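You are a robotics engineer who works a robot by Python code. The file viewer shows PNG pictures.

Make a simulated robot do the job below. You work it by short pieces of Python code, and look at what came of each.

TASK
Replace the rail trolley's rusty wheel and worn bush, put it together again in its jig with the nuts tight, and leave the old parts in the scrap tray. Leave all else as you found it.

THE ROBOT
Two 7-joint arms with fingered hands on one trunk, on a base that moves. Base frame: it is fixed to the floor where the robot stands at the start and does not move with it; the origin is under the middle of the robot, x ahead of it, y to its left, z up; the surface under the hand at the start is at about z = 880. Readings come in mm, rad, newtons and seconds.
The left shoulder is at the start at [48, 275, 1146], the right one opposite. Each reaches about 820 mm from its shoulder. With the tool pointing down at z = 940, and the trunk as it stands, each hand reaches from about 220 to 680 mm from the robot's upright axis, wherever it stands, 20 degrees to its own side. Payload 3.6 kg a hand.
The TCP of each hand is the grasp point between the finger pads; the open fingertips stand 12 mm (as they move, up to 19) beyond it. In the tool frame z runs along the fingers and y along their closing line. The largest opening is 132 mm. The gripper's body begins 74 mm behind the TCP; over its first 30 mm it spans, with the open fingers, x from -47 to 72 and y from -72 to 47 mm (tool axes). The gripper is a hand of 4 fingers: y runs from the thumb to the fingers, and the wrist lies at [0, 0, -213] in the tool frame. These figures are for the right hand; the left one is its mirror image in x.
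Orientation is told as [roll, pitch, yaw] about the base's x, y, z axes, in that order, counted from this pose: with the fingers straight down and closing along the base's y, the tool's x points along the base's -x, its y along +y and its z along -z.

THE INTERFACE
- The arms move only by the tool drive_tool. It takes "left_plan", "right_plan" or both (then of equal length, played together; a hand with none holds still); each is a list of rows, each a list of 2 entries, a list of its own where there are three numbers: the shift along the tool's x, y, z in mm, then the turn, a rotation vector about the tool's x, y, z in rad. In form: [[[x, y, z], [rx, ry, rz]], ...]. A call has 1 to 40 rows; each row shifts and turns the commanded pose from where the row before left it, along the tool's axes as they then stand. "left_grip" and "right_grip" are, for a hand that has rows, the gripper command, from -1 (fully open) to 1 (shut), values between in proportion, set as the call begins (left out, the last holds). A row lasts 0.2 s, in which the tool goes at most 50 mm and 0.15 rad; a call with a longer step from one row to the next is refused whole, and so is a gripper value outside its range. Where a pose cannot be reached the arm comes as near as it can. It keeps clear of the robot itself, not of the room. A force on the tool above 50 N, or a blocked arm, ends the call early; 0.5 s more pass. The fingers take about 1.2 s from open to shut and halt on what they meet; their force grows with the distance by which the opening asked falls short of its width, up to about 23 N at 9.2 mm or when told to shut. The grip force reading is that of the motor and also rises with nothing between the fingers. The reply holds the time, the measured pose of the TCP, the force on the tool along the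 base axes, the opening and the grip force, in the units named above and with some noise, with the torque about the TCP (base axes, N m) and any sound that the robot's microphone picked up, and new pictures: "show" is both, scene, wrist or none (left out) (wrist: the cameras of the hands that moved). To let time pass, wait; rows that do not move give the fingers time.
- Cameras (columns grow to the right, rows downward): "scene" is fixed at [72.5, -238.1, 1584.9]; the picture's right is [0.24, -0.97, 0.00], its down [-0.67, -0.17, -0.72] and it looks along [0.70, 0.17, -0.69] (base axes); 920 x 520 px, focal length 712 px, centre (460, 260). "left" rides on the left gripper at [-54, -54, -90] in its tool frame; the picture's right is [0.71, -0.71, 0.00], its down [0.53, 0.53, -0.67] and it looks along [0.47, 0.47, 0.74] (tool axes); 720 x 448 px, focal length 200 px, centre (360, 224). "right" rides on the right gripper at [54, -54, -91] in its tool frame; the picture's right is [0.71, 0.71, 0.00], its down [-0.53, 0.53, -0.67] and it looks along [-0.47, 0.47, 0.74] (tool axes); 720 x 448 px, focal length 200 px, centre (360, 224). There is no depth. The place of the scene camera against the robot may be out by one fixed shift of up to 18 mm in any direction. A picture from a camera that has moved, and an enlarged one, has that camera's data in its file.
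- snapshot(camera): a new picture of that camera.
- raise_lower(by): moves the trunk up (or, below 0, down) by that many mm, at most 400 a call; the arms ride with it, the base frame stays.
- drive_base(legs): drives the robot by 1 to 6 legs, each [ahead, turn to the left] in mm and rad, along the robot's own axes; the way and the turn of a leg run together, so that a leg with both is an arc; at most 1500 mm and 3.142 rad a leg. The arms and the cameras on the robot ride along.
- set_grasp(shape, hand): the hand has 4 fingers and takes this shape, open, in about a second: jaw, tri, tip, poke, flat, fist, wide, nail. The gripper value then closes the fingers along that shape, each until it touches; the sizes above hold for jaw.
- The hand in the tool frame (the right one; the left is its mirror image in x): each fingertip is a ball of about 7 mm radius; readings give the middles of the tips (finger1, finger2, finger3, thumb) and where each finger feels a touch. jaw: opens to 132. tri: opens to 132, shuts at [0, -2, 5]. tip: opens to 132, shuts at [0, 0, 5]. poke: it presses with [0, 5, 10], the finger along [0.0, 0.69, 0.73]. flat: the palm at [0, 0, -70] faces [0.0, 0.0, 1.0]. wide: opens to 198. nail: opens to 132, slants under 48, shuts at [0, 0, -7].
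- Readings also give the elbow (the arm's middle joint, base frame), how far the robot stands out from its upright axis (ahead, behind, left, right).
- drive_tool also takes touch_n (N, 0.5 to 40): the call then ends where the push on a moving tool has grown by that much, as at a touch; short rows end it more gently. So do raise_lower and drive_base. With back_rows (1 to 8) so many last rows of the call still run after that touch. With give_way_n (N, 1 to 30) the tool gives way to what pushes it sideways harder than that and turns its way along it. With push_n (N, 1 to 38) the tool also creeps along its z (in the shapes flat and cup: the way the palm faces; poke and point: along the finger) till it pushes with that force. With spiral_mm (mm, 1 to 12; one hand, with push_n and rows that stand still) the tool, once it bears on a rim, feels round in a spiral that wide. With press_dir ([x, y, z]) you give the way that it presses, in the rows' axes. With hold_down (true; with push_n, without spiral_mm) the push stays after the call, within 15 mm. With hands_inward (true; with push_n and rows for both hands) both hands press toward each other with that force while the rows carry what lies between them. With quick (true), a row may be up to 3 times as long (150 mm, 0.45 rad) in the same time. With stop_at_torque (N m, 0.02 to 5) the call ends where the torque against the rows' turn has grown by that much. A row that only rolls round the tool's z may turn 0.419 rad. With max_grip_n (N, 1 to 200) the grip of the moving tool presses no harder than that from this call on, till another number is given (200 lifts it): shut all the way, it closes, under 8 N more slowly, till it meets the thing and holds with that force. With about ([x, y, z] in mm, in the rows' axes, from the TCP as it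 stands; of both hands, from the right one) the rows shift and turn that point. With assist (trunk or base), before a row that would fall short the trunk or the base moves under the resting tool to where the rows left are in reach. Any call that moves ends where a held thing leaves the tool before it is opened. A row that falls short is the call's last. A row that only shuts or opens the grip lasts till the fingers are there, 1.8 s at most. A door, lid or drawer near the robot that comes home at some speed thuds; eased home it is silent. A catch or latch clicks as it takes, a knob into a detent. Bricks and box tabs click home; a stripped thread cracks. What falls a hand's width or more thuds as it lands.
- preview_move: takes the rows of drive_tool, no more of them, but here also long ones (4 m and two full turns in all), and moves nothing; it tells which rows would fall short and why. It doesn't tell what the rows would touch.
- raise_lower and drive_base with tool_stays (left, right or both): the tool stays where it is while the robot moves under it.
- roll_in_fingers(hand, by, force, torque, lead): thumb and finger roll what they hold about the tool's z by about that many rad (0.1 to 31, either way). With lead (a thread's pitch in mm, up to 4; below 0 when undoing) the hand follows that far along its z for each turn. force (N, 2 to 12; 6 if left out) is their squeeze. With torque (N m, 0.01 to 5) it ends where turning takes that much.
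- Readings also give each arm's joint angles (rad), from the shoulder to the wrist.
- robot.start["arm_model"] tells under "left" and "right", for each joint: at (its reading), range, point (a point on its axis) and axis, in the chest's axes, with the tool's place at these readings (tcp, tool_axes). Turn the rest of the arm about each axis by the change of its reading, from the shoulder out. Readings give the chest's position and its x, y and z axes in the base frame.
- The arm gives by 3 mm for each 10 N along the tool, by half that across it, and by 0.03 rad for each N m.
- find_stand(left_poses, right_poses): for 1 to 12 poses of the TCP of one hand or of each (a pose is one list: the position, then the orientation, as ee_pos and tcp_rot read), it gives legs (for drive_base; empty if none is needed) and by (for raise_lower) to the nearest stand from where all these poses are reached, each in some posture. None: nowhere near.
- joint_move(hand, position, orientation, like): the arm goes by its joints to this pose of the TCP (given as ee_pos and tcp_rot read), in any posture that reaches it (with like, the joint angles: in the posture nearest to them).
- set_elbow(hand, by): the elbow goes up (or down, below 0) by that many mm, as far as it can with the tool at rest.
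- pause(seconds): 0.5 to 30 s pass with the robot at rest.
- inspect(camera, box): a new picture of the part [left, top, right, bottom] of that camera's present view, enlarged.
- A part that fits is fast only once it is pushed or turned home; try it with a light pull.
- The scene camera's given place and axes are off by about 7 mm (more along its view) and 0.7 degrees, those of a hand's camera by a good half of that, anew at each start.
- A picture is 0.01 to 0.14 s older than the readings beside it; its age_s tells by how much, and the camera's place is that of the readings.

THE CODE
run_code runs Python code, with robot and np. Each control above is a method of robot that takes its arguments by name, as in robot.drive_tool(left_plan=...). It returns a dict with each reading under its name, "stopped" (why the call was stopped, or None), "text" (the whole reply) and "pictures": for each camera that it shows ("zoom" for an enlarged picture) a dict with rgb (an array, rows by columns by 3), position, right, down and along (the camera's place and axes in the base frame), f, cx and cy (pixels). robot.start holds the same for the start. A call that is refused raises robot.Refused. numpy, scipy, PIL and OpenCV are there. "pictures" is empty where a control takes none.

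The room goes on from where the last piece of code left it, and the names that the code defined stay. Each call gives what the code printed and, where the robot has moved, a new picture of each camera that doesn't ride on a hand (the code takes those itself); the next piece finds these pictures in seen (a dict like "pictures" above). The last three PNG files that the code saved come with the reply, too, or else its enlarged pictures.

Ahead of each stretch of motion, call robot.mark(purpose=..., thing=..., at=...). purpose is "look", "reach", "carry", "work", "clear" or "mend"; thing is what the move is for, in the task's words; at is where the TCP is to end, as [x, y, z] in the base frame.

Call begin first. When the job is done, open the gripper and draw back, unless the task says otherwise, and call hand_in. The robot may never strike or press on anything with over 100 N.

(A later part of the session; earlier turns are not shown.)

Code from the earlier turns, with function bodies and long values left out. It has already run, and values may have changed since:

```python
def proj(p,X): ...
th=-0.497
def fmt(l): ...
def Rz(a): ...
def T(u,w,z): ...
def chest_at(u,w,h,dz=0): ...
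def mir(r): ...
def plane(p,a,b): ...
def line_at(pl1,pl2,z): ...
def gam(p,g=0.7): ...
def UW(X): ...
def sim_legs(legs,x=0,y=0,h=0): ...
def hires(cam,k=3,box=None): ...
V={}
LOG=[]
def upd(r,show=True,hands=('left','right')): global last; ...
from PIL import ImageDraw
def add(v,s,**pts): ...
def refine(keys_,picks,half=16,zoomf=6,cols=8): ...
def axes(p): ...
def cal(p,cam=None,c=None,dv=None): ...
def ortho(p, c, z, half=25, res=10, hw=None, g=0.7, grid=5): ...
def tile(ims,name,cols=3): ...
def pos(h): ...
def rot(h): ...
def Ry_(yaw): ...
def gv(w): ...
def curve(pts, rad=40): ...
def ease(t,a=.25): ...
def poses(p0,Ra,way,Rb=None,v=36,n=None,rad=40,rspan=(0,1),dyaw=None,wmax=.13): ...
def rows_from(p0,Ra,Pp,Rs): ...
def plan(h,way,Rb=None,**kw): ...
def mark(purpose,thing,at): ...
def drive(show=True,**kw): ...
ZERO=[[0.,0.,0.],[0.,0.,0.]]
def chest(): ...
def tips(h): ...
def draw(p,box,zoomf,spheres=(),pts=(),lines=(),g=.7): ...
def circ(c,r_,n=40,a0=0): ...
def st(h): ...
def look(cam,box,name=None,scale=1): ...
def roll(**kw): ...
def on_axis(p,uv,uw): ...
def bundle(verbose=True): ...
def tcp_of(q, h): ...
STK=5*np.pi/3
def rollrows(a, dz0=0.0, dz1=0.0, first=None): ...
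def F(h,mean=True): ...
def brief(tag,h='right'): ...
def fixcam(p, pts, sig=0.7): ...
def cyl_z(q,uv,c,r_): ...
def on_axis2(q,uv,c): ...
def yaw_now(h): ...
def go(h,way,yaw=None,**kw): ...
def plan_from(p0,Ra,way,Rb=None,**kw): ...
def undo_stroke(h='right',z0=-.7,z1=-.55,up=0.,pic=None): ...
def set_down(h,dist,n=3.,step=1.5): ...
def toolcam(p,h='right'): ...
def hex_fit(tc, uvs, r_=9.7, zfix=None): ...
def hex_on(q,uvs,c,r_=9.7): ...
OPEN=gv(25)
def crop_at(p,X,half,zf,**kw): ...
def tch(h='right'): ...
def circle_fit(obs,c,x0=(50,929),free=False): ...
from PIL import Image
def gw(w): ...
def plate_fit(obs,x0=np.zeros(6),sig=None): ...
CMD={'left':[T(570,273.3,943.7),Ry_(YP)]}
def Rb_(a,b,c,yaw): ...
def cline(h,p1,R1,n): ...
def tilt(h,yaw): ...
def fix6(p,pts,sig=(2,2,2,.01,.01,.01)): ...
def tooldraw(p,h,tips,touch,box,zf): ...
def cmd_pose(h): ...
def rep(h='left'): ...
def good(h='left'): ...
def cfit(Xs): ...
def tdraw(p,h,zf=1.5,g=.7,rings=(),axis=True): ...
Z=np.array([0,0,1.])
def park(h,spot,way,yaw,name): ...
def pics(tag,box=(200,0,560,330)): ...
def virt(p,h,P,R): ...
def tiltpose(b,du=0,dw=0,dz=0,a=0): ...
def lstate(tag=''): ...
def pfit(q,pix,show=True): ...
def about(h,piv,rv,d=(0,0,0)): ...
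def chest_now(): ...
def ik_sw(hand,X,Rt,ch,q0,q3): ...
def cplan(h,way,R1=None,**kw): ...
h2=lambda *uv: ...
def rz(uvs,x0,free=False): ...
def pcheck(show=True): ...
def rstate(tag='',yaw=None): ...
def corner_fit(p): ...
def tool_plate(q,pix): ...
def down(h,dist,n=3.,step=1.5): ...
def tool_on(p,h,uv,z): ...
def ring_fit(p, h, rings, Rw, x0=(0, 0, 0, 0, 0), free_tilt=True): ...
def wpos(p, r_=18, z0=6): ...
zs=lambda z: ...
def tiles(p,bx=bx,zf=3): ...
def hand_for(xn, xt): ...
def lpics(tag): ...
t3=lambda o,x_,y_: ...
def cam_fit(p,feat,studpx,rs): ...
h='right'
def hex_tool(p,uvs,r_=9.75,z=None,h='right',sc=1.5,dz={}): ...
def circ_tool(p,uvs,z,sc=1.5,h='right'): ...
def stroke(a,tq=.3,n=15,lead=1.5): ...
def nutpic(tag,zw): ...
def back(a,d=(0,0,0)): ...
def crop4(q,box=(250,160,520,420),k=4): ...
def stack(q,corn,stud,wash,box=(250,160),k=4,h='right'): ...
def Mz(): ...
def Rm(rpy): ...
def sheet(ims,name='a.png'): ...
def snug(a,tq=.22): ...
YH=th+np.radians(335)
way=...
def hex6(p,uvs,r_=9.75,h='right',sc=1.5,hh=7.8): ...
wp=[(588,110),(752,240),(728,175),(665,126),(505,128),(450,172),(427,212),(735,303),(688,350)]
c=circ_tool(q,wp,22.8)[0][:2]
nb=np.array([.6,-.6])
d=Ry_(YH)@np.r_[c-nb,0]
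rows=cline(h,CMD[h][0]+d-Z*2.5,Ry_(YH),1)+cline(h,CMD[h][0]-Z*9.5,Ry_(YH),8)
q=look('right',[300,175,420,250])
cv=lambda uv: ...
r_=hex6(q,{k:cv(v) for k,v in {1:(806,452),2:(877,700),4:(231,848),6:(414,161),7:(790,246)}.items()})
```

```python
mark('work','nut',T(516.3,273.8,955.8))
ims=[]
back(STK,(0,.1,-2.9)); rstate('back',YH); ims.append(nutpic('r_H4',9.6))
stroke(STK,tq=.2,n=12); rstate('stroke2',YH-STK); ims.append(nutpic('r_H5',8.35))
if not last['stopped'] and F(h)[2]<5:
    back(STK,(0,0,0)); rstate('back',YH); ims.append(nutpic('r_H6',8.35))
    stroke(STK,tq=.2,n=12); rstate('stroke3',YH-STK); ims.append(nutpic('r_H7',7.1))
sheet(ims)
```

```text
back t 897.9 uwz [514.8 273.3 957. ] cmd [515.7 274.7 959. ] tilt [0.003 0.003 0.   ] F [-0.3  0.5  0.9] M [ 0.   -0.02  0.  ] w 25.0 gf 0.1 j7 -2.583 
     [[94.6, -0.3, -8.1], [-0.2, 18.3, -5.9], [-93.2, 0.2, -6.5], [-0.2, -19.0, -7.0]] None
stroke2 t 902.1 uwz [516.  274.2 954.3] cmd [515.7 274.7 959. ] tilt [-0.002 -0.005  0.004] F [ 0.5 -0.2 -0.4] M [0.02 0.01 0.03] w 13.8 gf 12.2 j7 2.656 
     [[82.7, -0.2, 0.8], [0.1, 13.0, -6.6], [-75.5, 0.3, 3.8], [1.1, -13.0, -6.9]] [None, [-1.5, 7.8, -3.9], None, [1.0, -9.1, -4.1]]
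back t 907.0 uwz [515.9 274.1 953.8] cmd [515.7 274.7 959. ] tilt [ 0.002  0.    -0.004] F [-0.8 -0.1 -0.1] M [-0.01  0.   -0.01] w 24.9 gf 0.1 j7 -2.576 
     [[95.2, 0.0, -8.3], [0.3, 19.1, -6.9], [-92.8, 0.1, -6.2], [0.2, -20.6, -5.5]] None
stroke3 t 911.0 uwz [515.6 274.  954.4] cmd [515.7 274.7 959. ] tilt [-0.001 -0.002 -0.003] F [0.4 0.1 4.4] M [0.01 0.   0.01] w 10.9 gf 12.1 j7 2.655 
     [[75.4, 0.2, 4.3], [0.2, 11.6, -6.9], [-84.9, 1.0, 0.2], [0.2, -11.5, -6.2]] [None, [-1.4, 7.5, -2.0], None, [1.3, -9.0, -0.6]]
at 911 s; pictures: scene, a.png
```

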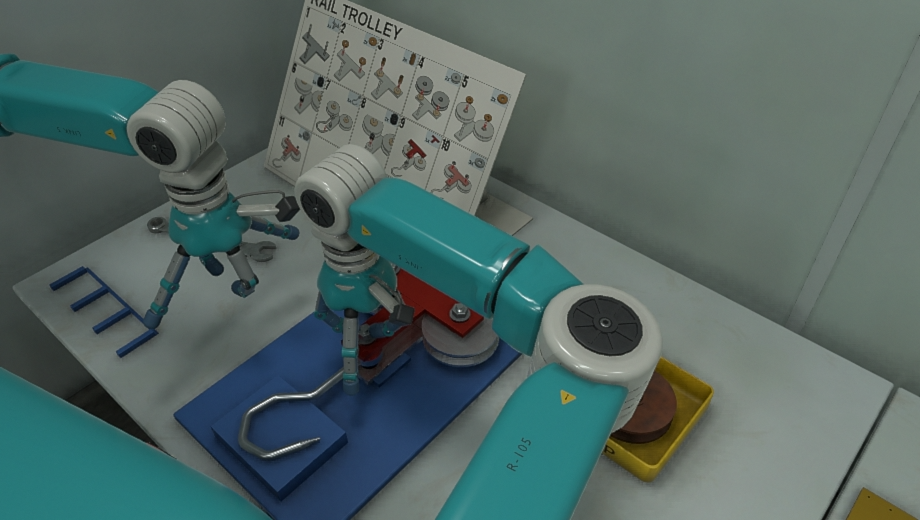

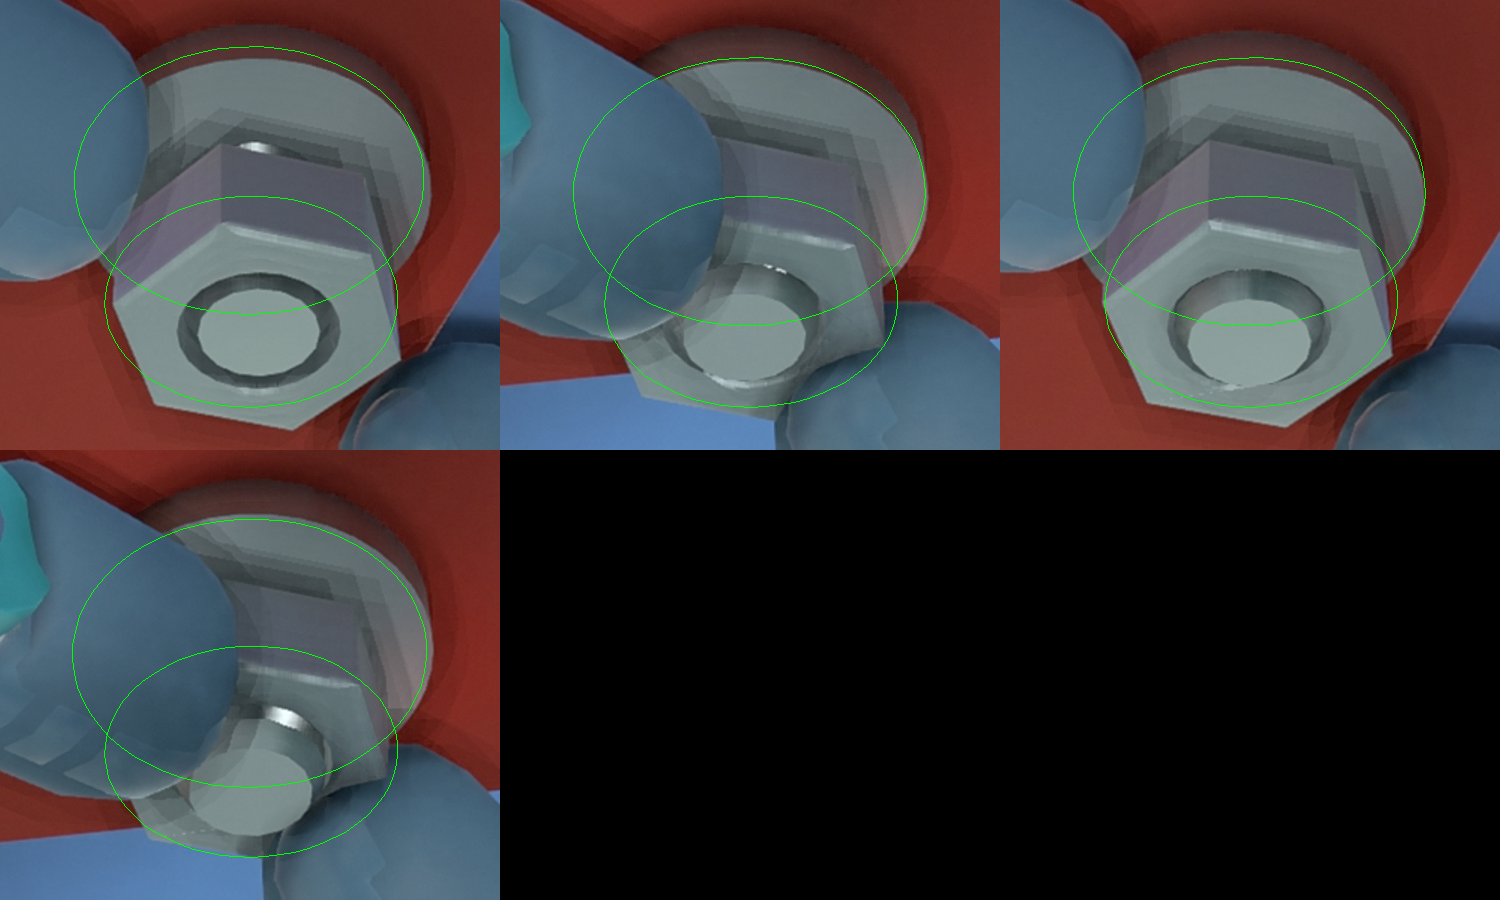

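```python
mark('work','nut',T(516.2,273.9,952))
ims=[]; ok=True
for i in range(3):
    back(np.pi,(0,0,.9) if i==0 else (0,0,0)); rstate('back'); ims.append(nutpic('r_H1%d'%i,6.2-.75*i))
    stroke(np.pi,tq=.17,n=12); rstate('stroke%d'%(4+i),None)
    if last['stopped'] or abs(Mz())>.13: ok=False; break
if ok:
    back(np.pi/3,(0,0,.2)); rstate('back'); ims.append(nutpic('r_H20',4))
    snug(np.radians(62)); rstate('snug')
ims.append(nutpic('r_H21',4)); sheet(ims)
```

```text
back t 915.1 uwz [516.  272.7 954.4] cmd [515.7 274.7 959. ] tilt [ 0.001 -0.     0.   ] F [ 0.4  0.2 -0.1] M [-0.    0.01 -0.02] w 25.6 gf 0.2 j7 -0.487 
     [[92.2, -0.9, -5.8], [-0.3, 18.9, -7.0], [-91.5, 0.2, -4.6], [0.1, -18.9, -6.8]] None
stroke4 t 918.4 uwz [516.4 274.7 953.9] cmd [515.7 274.7 959. ] tilt [-0.001 -0.003 -0.   ] F [1.8 3.7 2. ] M [-0.01  0.03  0.01] w 13.2 gf 11.9 j7 2.656 
     [[84.1, 0.3, -0.3], [-0.2, 13.3, -7.2], [-74.5, 0.5, 3.8], [0.2, -13.3, -7.3]] [None, [-1.8, 9.4, -2.6], None, [0.4, -7.8, -2.9]]
back t 921.7 uwz [515.7 273.6 953.1] cmd [515.7 274.7 959. ] tilt [ 0.002 -0.005 -0.   ] F [-0.1  0.4 -0.2] M [0. 0. 0.] w 25.1 gf 0.0 j7 -0.483 
     [[95.2, 0.6, -7.7], [-1.1, 19.4, -7.3], [-96.2, -0.5, -8.8], [-0.2, -18.8, -6.6]] None
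stroke5 t 924.8 uwz [515.6 275.1 953.8] cmd [515.7 274.7 959. ] tilt [ 0.003 -0.002  0.   ] F [0.9 3.4 0.3] M [ 0.03 -0.01  0.06] w 13.3 gf 12.0 j7 2.655 
     [[76.1, -0.3, 3.9], [-0.3, 13.3, -7.1], [-77.8, -0.4, 2.9], [0.2, -13.2, -7.9]] [None, [-1.1, 7.8, -2.8], None, [1.0, -9.7, -3.9]]
back t 928.1 uwz [514.9 272.8 952.3] cmd [515.7 274.7 959. ] tilt [-0.002 -0.002  0.   ] F [-0.4 -0.2 -0.8] M [0.   0.01 0.  ] w 24.4 gf 0.1 j7 -0.489 
     [[95.7, -0.1, -10.2], [0.1, 18.1, -6.6], [-95.6, 0.5, -9.9], [0.2, -19.3, -5.8]] None
stroke6 t 931.2 uwz [515.6 274.5 951.1] cmd [515.7 274.7 959. ] tilt [ 0.002 -0.005 -0.   ] F [0.5 3.2 0.6] M [-0.01  0.    0.01] w 11.1 gf 11.9 j7 2.662 
     [[76.8, 0.2, 4.1], [-0.7, 11.5, -7.1], [-77.3, 0.2, 3.4], [0.5, -12.7, -6.6]] [None, [-2.9, 7.8, -1.5], None, [-0.2, -9.4, -0.7]]
back t 933.6 uwz [516.  272.7 951.5] cmd [515.7 274.7 959. ] tilt [-0.001 -0.     0.   ] F [0.  0.4 0.1] M [-0.01 -0.02  0.02] w 24.9 gf 0.0 j7 1.607 
     [[96.1, -0.3, -9.0], [-0.3, 18.6, -7.2], [-95.8, 0.1, -10.5], [0.4, -18.7, -6.4]] None
snug t 938.2 uwz [515.9 273.1 951.7] cmd [515.7 274.7 959. ] tilt [ 0.001 -0.002 -0.   ] F [-0.5  1.4  2.4] M [-0.01 -0.    0.02] w 11.7 gf 19.7 j7 2.457 stopped in row 11 (right hand): the torque grew by the amount asked; the commanded pose is now the measured one
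     [[75.7, 0.3, 3.8], [0.0, 12.7, -7.0], [-76.1, -0.6, 4.3], [-0.3, -13.4, -7.3]] [None, [-2.9, 8.5, -2.4], None, [2.1, -8.7, -1.6]]
at 938 s; pictures: scene, a.png
```

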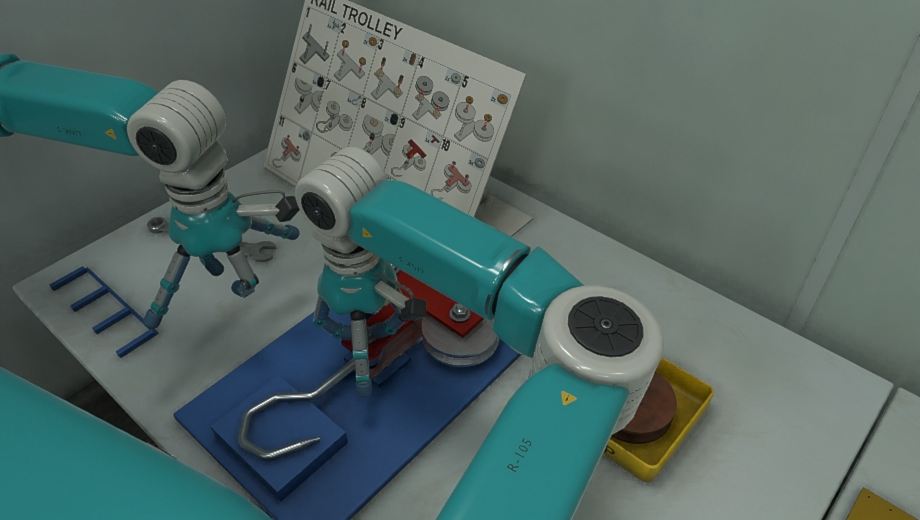

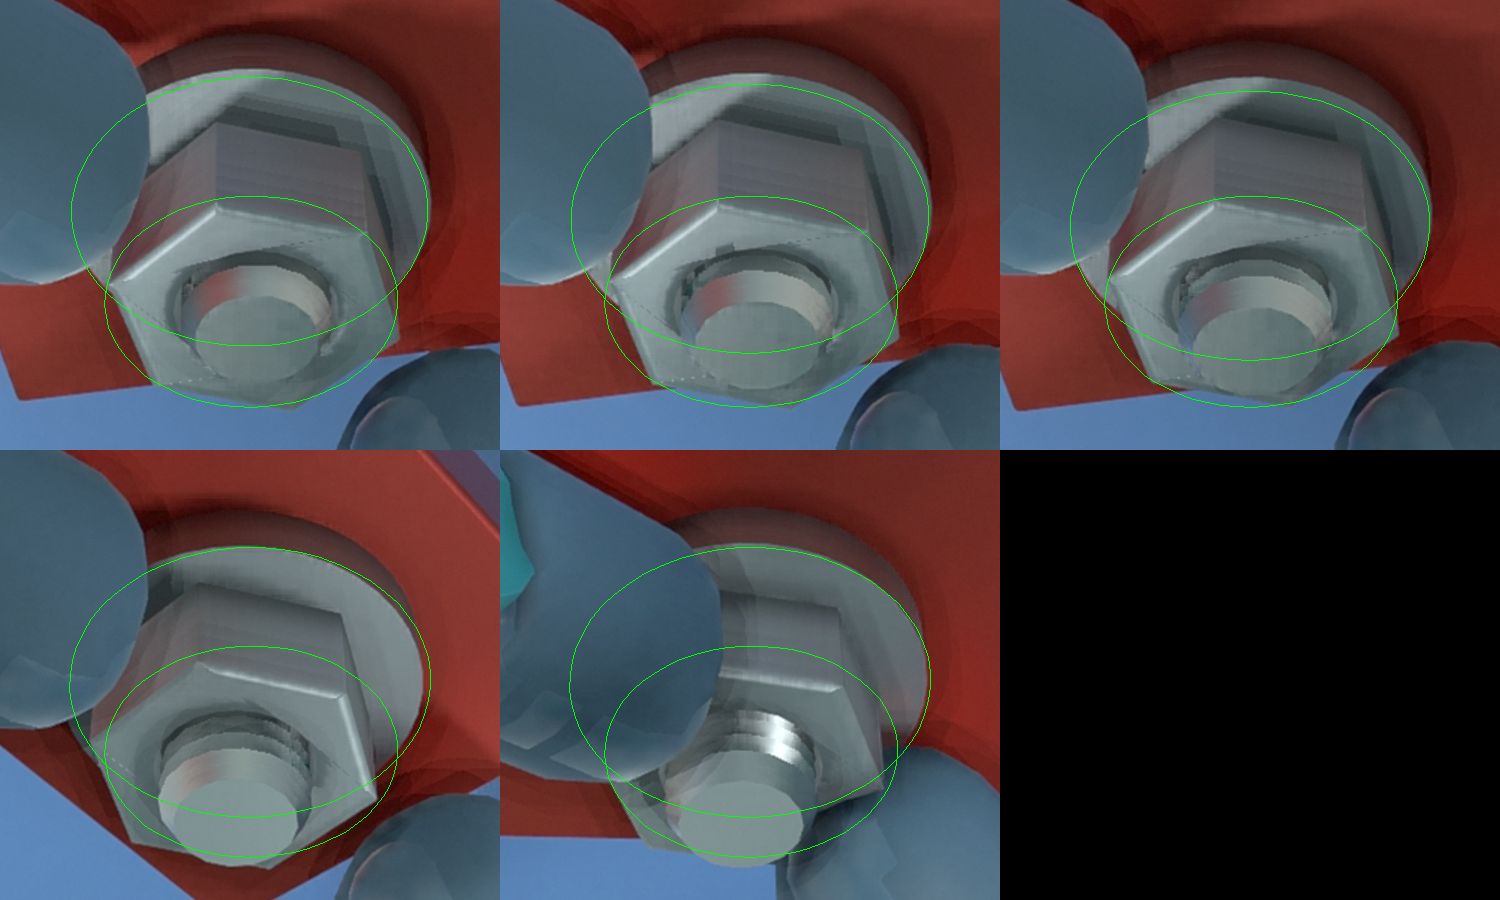

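```python
mark('clear','nut',T(516,273,985))
drive(False,right_plan=[ZERO],right_grip=OPEN); rstate('open')
q=look('right',[300,175,420,250]); V['r_H22']=q; crop4(q).save('a.png')
p=hires('left',2); V['l_sp0']=p; Image.fromarray((255*(p['rgb']/255.)**.7).astype(np.uint8)).save('b.png')
for i,l in enumerate(LOG):
    if 'left_elbow' in l and 'left_ee_pos' in l:
        P=UW(np.array(l['left_ee_pos'])); E=UW(np.array(l['left_elbow']))
        if i==0 or np.linalg.norm(P-Pprev)>45: print(i,l['time_s'],np.round(P),'yaw',l['left_tcp_rot'][2],'elbow',np.round(E),l['left_shape'],l['left_joint angles']); Pprev=P
```

```text
open t 939.7 uwz [516.1 272.7 951.3] cmd [515.7 274.7 959. ] tilt [ 0.    -0.001 -0.   ] F [-0.4  0.5  0.7] M [-0.    0.01  0.02] w 24.7 gf 0.1 j7 2.459 
     [[89.5, 0.3, -4.1], [-0.1, 20.1, -6.4], [-97.6, 0.1, -8.7], [0.4, -19.2, -6.6]] None
0 5.6 [ 476.  433. 1141.] yaw -0.236 elbow [ 305.  644. 1248.] jaw [1.785, 0.853, -1.016, 1.621, -1.23, 1.918, -0.318]
2 11.6 [ 550.  505. 1078.] yaw 1.855 elbow [ 293.  644. 1272.] jaw [1.915, 0.894, -1.532, 1.368, -1.157, 1.602, 1.368]
127 389.9 [616. 274. 987.] yaw 1.858 elbow [ 378.  439. 1205.] jaw [1.901, 0.157, -1.543, 0.78, -1.187, 1.517, 1.492]
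133 400.5 [568. 269. 991.] yaw 2.62 elbow [ 370.  480. 1238.] jaw [1.953, 0.309, -1.595, 1.14, -1.11, 1.417, 2.438]
136 404.3 [570. 273. 943.] yaw 2.643 elbow [ 377.  479. 1214.] wide [1.892, 0.288, -1.646, 1.166, -1.164, 1.335, 2.482]
158 456.4 [539. 290. 992.] yaw 0.553 elbow [ 368.  529. 1219.] wide [1.841, 0.431, -1.415, 1.388, -1.309, 1.494, 0.531]
162 461.3 [536. 289. 947.] yaw 0.545 elbow [ 372.  526. 1195.] nail [1.775, 0.403, -1.457, 1.401, -1.36, 1.433, 0.539]
165 468.9 [520. 453. 893.] yaw -0.495 elbow [ 317.  657. 1152.] nail [1.522, 0.799, -1.422, 1.656, -1.522, 1.41, -0.672]
166 471.4 [574. 272. 989.] yaw -0.493 elbow [ 383.  457. 1190.] nail [1.81, 0.19, -1.335, 0.892, -1.299, 1.696, -0.759]
172 480.4 [574. 275. 944.] yaw -0.493 elbow [ 382.  456. 1161.] tip [1.74, 0.155, -1.368, 0.859, -1.323, 1.655, -0.784]
208 575.4 [401. 365. 968.] yaw -0.486 elbow [ 292.  675. 1188.] wide [1.592, 0.929, -1.255, 2.234, -1.475, 1.34, -0.182]
254 686.0 [564. 273. 963.] yaw -0.481 elbow [ 369.  551. 1172.] wide [1.656, 0.456, -1.293, 1.435, -1.478, 1.335, -0.518]
260 710.6 [523. 450. 899.] yaw -0.498 elbow [ 320.  654. 1150.] nail [1.503, 0.787, -1.384, 1.642, -1.532, 1.442, -0.679]
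265 718.2 [517. 275. 966.] yaw -0.498 elbow [ 374.  526. 1181.] nail [1.723, 0.389, -1.321, 1.468, -1.433, 1.546, -0.41]
268 724.4 [386. 334. 928.] yaw -0.498 elbow [ 342.  619. 1177.] nail [1.609, 0.677, -1.358, 2.14, -1.513, 1.457, -0.049]
270 729.0 [ 441.  419. 1002.] yaw -0.498 elbow [ 298.  669. 1202.] nail [1.623, 0.913, -1.222, 1.979, -1.361, 1.599, -0.417]
at 940 s; pictures: scene, a.png, b.png
```

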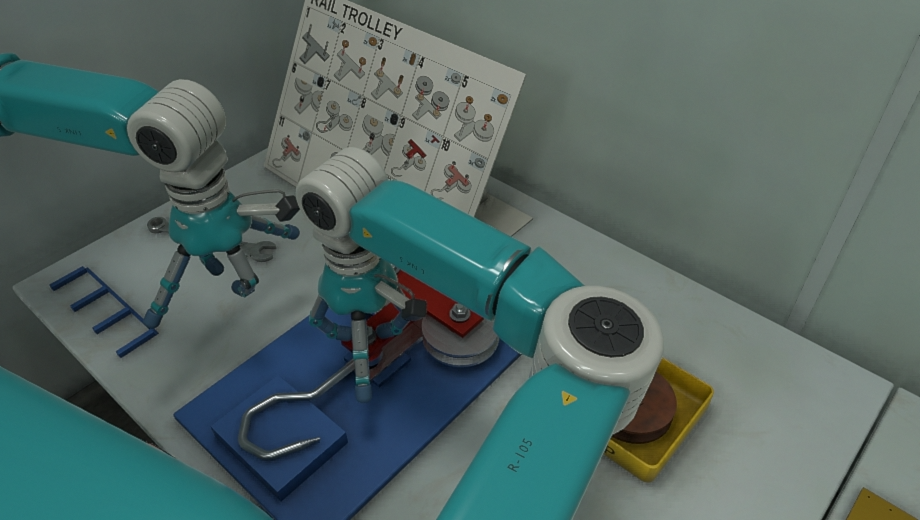

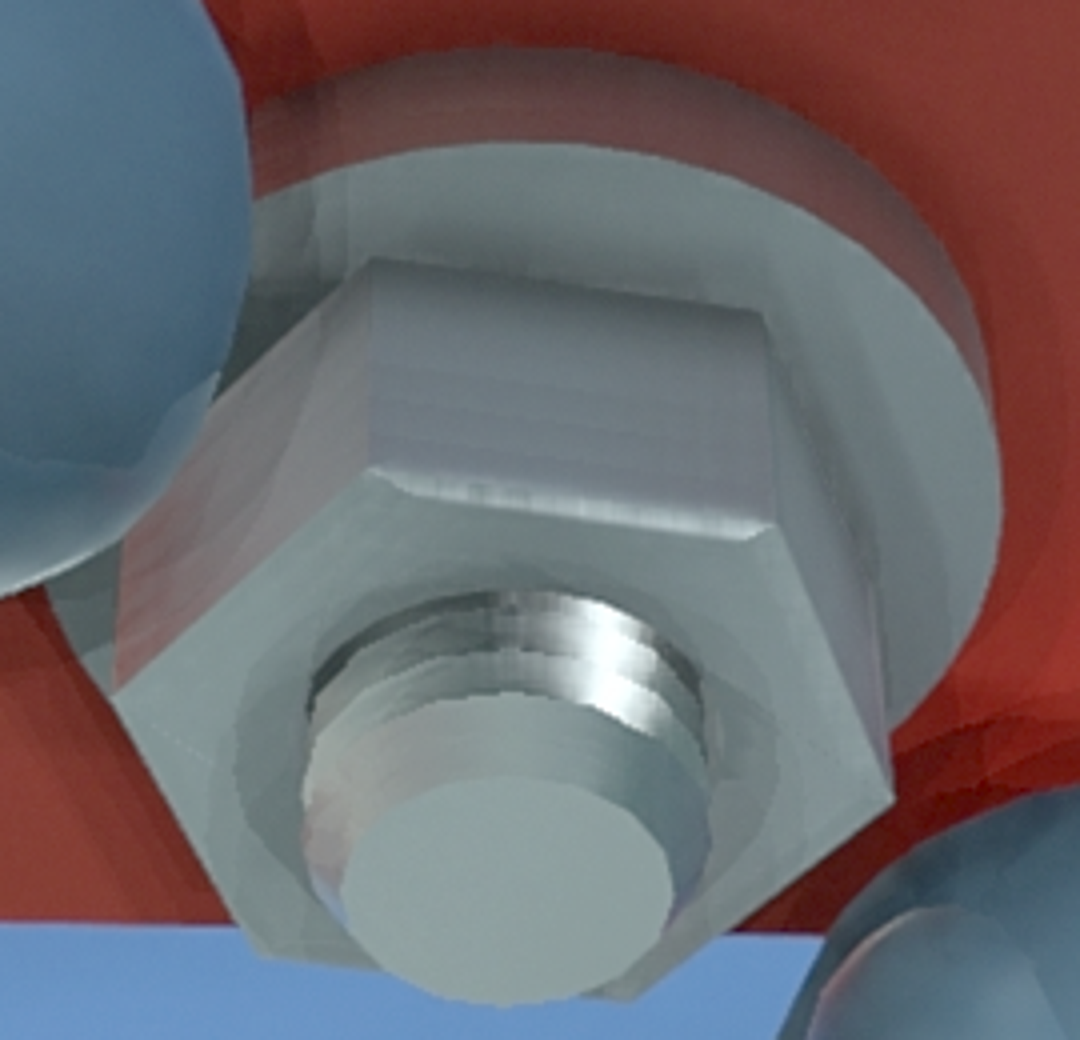

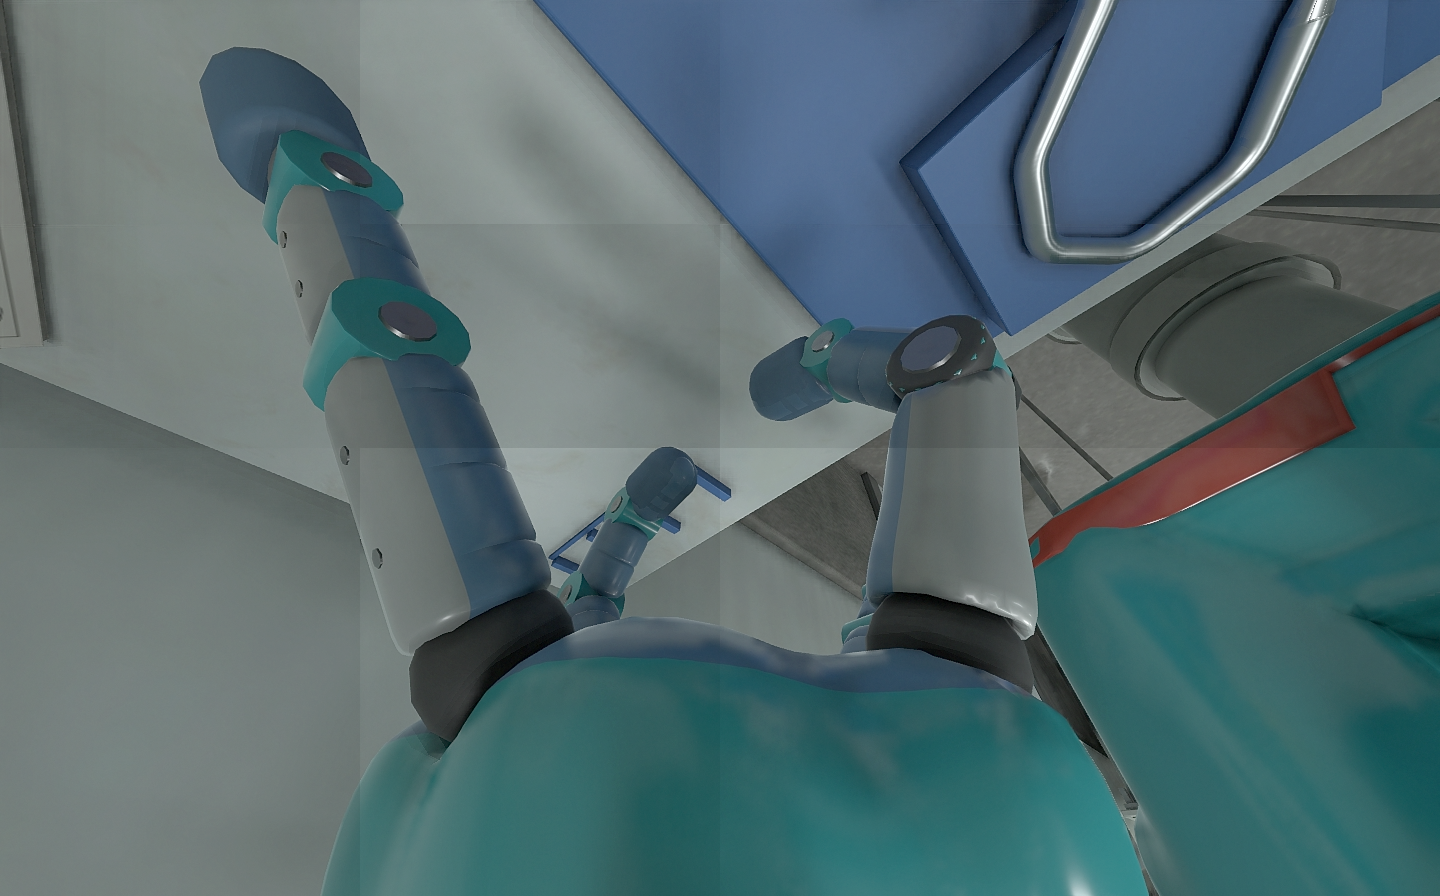

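```python
xH=stack(V['r_H22'],{0:(370,464),1:(778,522),2:(895,800),3:(630,1001),4:(256,955),5:(112,692),6:(374,258),7:(765,312)},[(508,775),(673,892),(508,1005),(341,890)],[(530,142),(255,203),(790,203),(1002,510),(890,732),(50,598)])
yawH=yaw_now('right'); print(yawH,np.degrees(yawH-th))
cands=[]
for k,p in V.items():
    if not isinstance(p,dict) or 'rgb' not in p or 'cam' not in p: continue
    try: qq=cal(p)
    except Exception: continue
    Hh,Ww=np.asarray(p['rgb']).shape[:2]; pts=[T(486,717,888),T(563,551,886)]
    uv=[proj(qq,X) for X in pts]; fr=[(X-qq['position'])@qq['along'] for X in pts]
    if all(f_>0 for f_ in fr) and all(0<a<Ww and 0<b<Hh for a,b in uv): cands.append((round(np.linalg.norm(uv[0]-uv[1])),k,np.round(UW(qq['position'])),np.round(uv)))
cands.sort(key=lambda c:-c[0])
out=Image.new('RGB',(1500,1200))
for i,c in enumerate([c for c in cands if V[c[1]]['cam']!='scene'][:12]):
    print(c[:3]); p=V[c[1]]; uv=c[3]; m=uv.mean(0); s_=c[0]*.75
    im=Image.fromarray((255*(np.asarray(p['rgb'])/255.)**.7).astype(np.uint8)).crop((int(m[0]-s_),int(m[1]-s_*.6),int(m[0]+s_),int(m[1]+s_*.6))).resize((500,300),Image.BICUBIC)
    ImageDraw.Draw(im).text((5,5),c[1],fill=(255,255,0)); out.paste(im,(500*(i%3),300*(i//3)))
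out.save('a.png')
```

```text
axis [ 0.17 -0.7 ] nut top toolz -5.37 angle -4.8 protrusion 4.91 top above washer 7.93 h 7.69 rs 3.94 rms 1.13
0.31 46.23769406705743
(282, 'L1', array([ 540.,  397., 1232.]))
(220, 'l_sp0', array([ 492.,  367., 1091.]))
(174, 'Lt0', array([ 637.,  221., 1072.]))
(162, 'Lt2', array([ 638.,  219., 1037.]))
(155, 'Lt4', array([ 640.,  222., 1025.]))
(154, 'Lt3', array([ 642.,  223., 1024.]))
(150, 'Ln0', array([ 643.,  223., 1024.]))
(148, 'R11', array([ 618.,  251., 1084.]))
(147, 'Ln1', array([ 644.,  223., 1019.]))
(145, 'R2', array([ 538.,  195., 1092.]))
(143, 'Lq0', array([ 614.,  222., 1078.]))
(139, 'R10', array([ 619.,  252., 1023.]))
at 940 s; pictures: a.png
```

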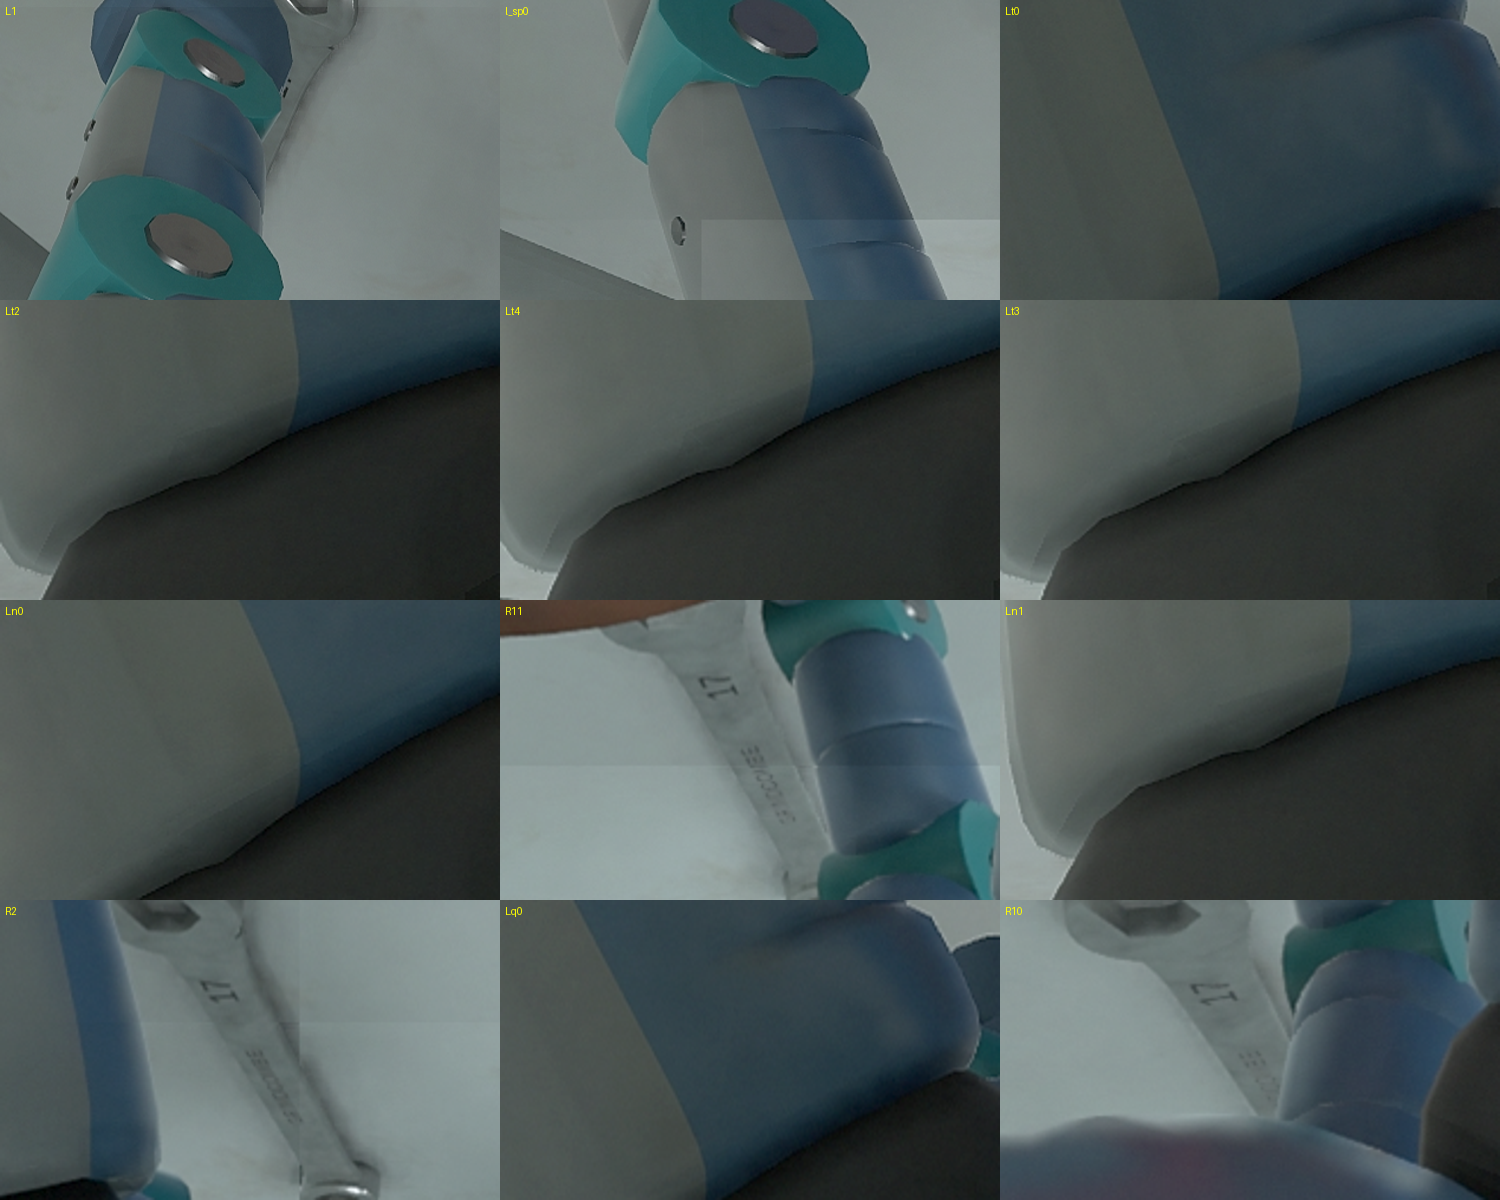

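```python
for k in V:
    if k.startswith('L') and isinstance(V[k],dict) and UW(np.array(V[k]['position']))[1]>380: print(k,np.round(UW(np.array(V[k]['position']))),np.round(UW(np.array(V[k]['along'])),2),V[k]['f'])
p=V['Ssp']; im=Image.fromarray((255*(np.asarray(p['rgb'])/255.)**.8).astype(np.uint8))
out=Image.new('RGB',(1600,800)); out.paste(im.crop((60,70,260,270)).resize((800,800),Image.BICUBIC),(0,0)); out.paste(im.crop((670,210,870,410)).resize((800,800),Image.BICUBIC),(800,0)); out.save('a.png')
Image.fromarray((255*(np.asarray(V['L2']['rgb'])/255.)**.7).astype(np.uint8)).resize((1440,896)).save('b.png')
Image.fromarray((255*(np.asarray(V['L0']['rgb'])/255.)**.7).astype(np.uint8)).resize((1440,896)).save('c.png')
```

```text
L1 [ 543.  395. 1232.] [-0.58  0.33 -0.74] 601.5
L2 [ 550.  581. 1169.] [-0.   -0.67 -0.75] 601.5
L3 [ 550.  581. 1169.] [-0.   -0.67 -0.74] 1197.9
L4 [ 550.  581. 1168.] [-0.   -0.67 -0.74] 1197.9
L5 [ 550.  582. 1168.] [-0.   -0.67 -0.74] 1197.9
L6 [ 551.  581. 1168.] [-0.   -0.67 -0.74] 2364.4
L7 [ 551.  581. 1167.] [-0.   -0.67 -0.75] 2364.4
L8 [ 551.  581. 1167.] [-0.   -0.67 -0.75] 748.7
Lz1 [573. 398. 982.] [-0.47  0.48 -0.74] 599.0
Lq1 [576. 395. 990.] [-0.47  0.47 -0.74] 1203.0
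Lq2 [577. 394. 970.] [-0.47  0.47 -0.74] 1197.9
Lq3 [578. 394. 972.] [-0.47  0.47 -0.74] 1197.9
Lq4 [577. 396. 981.] [-0.47  0.47 -0.74] 1197.9
at 940 s; pictures: a.png, b.png, c.png
```

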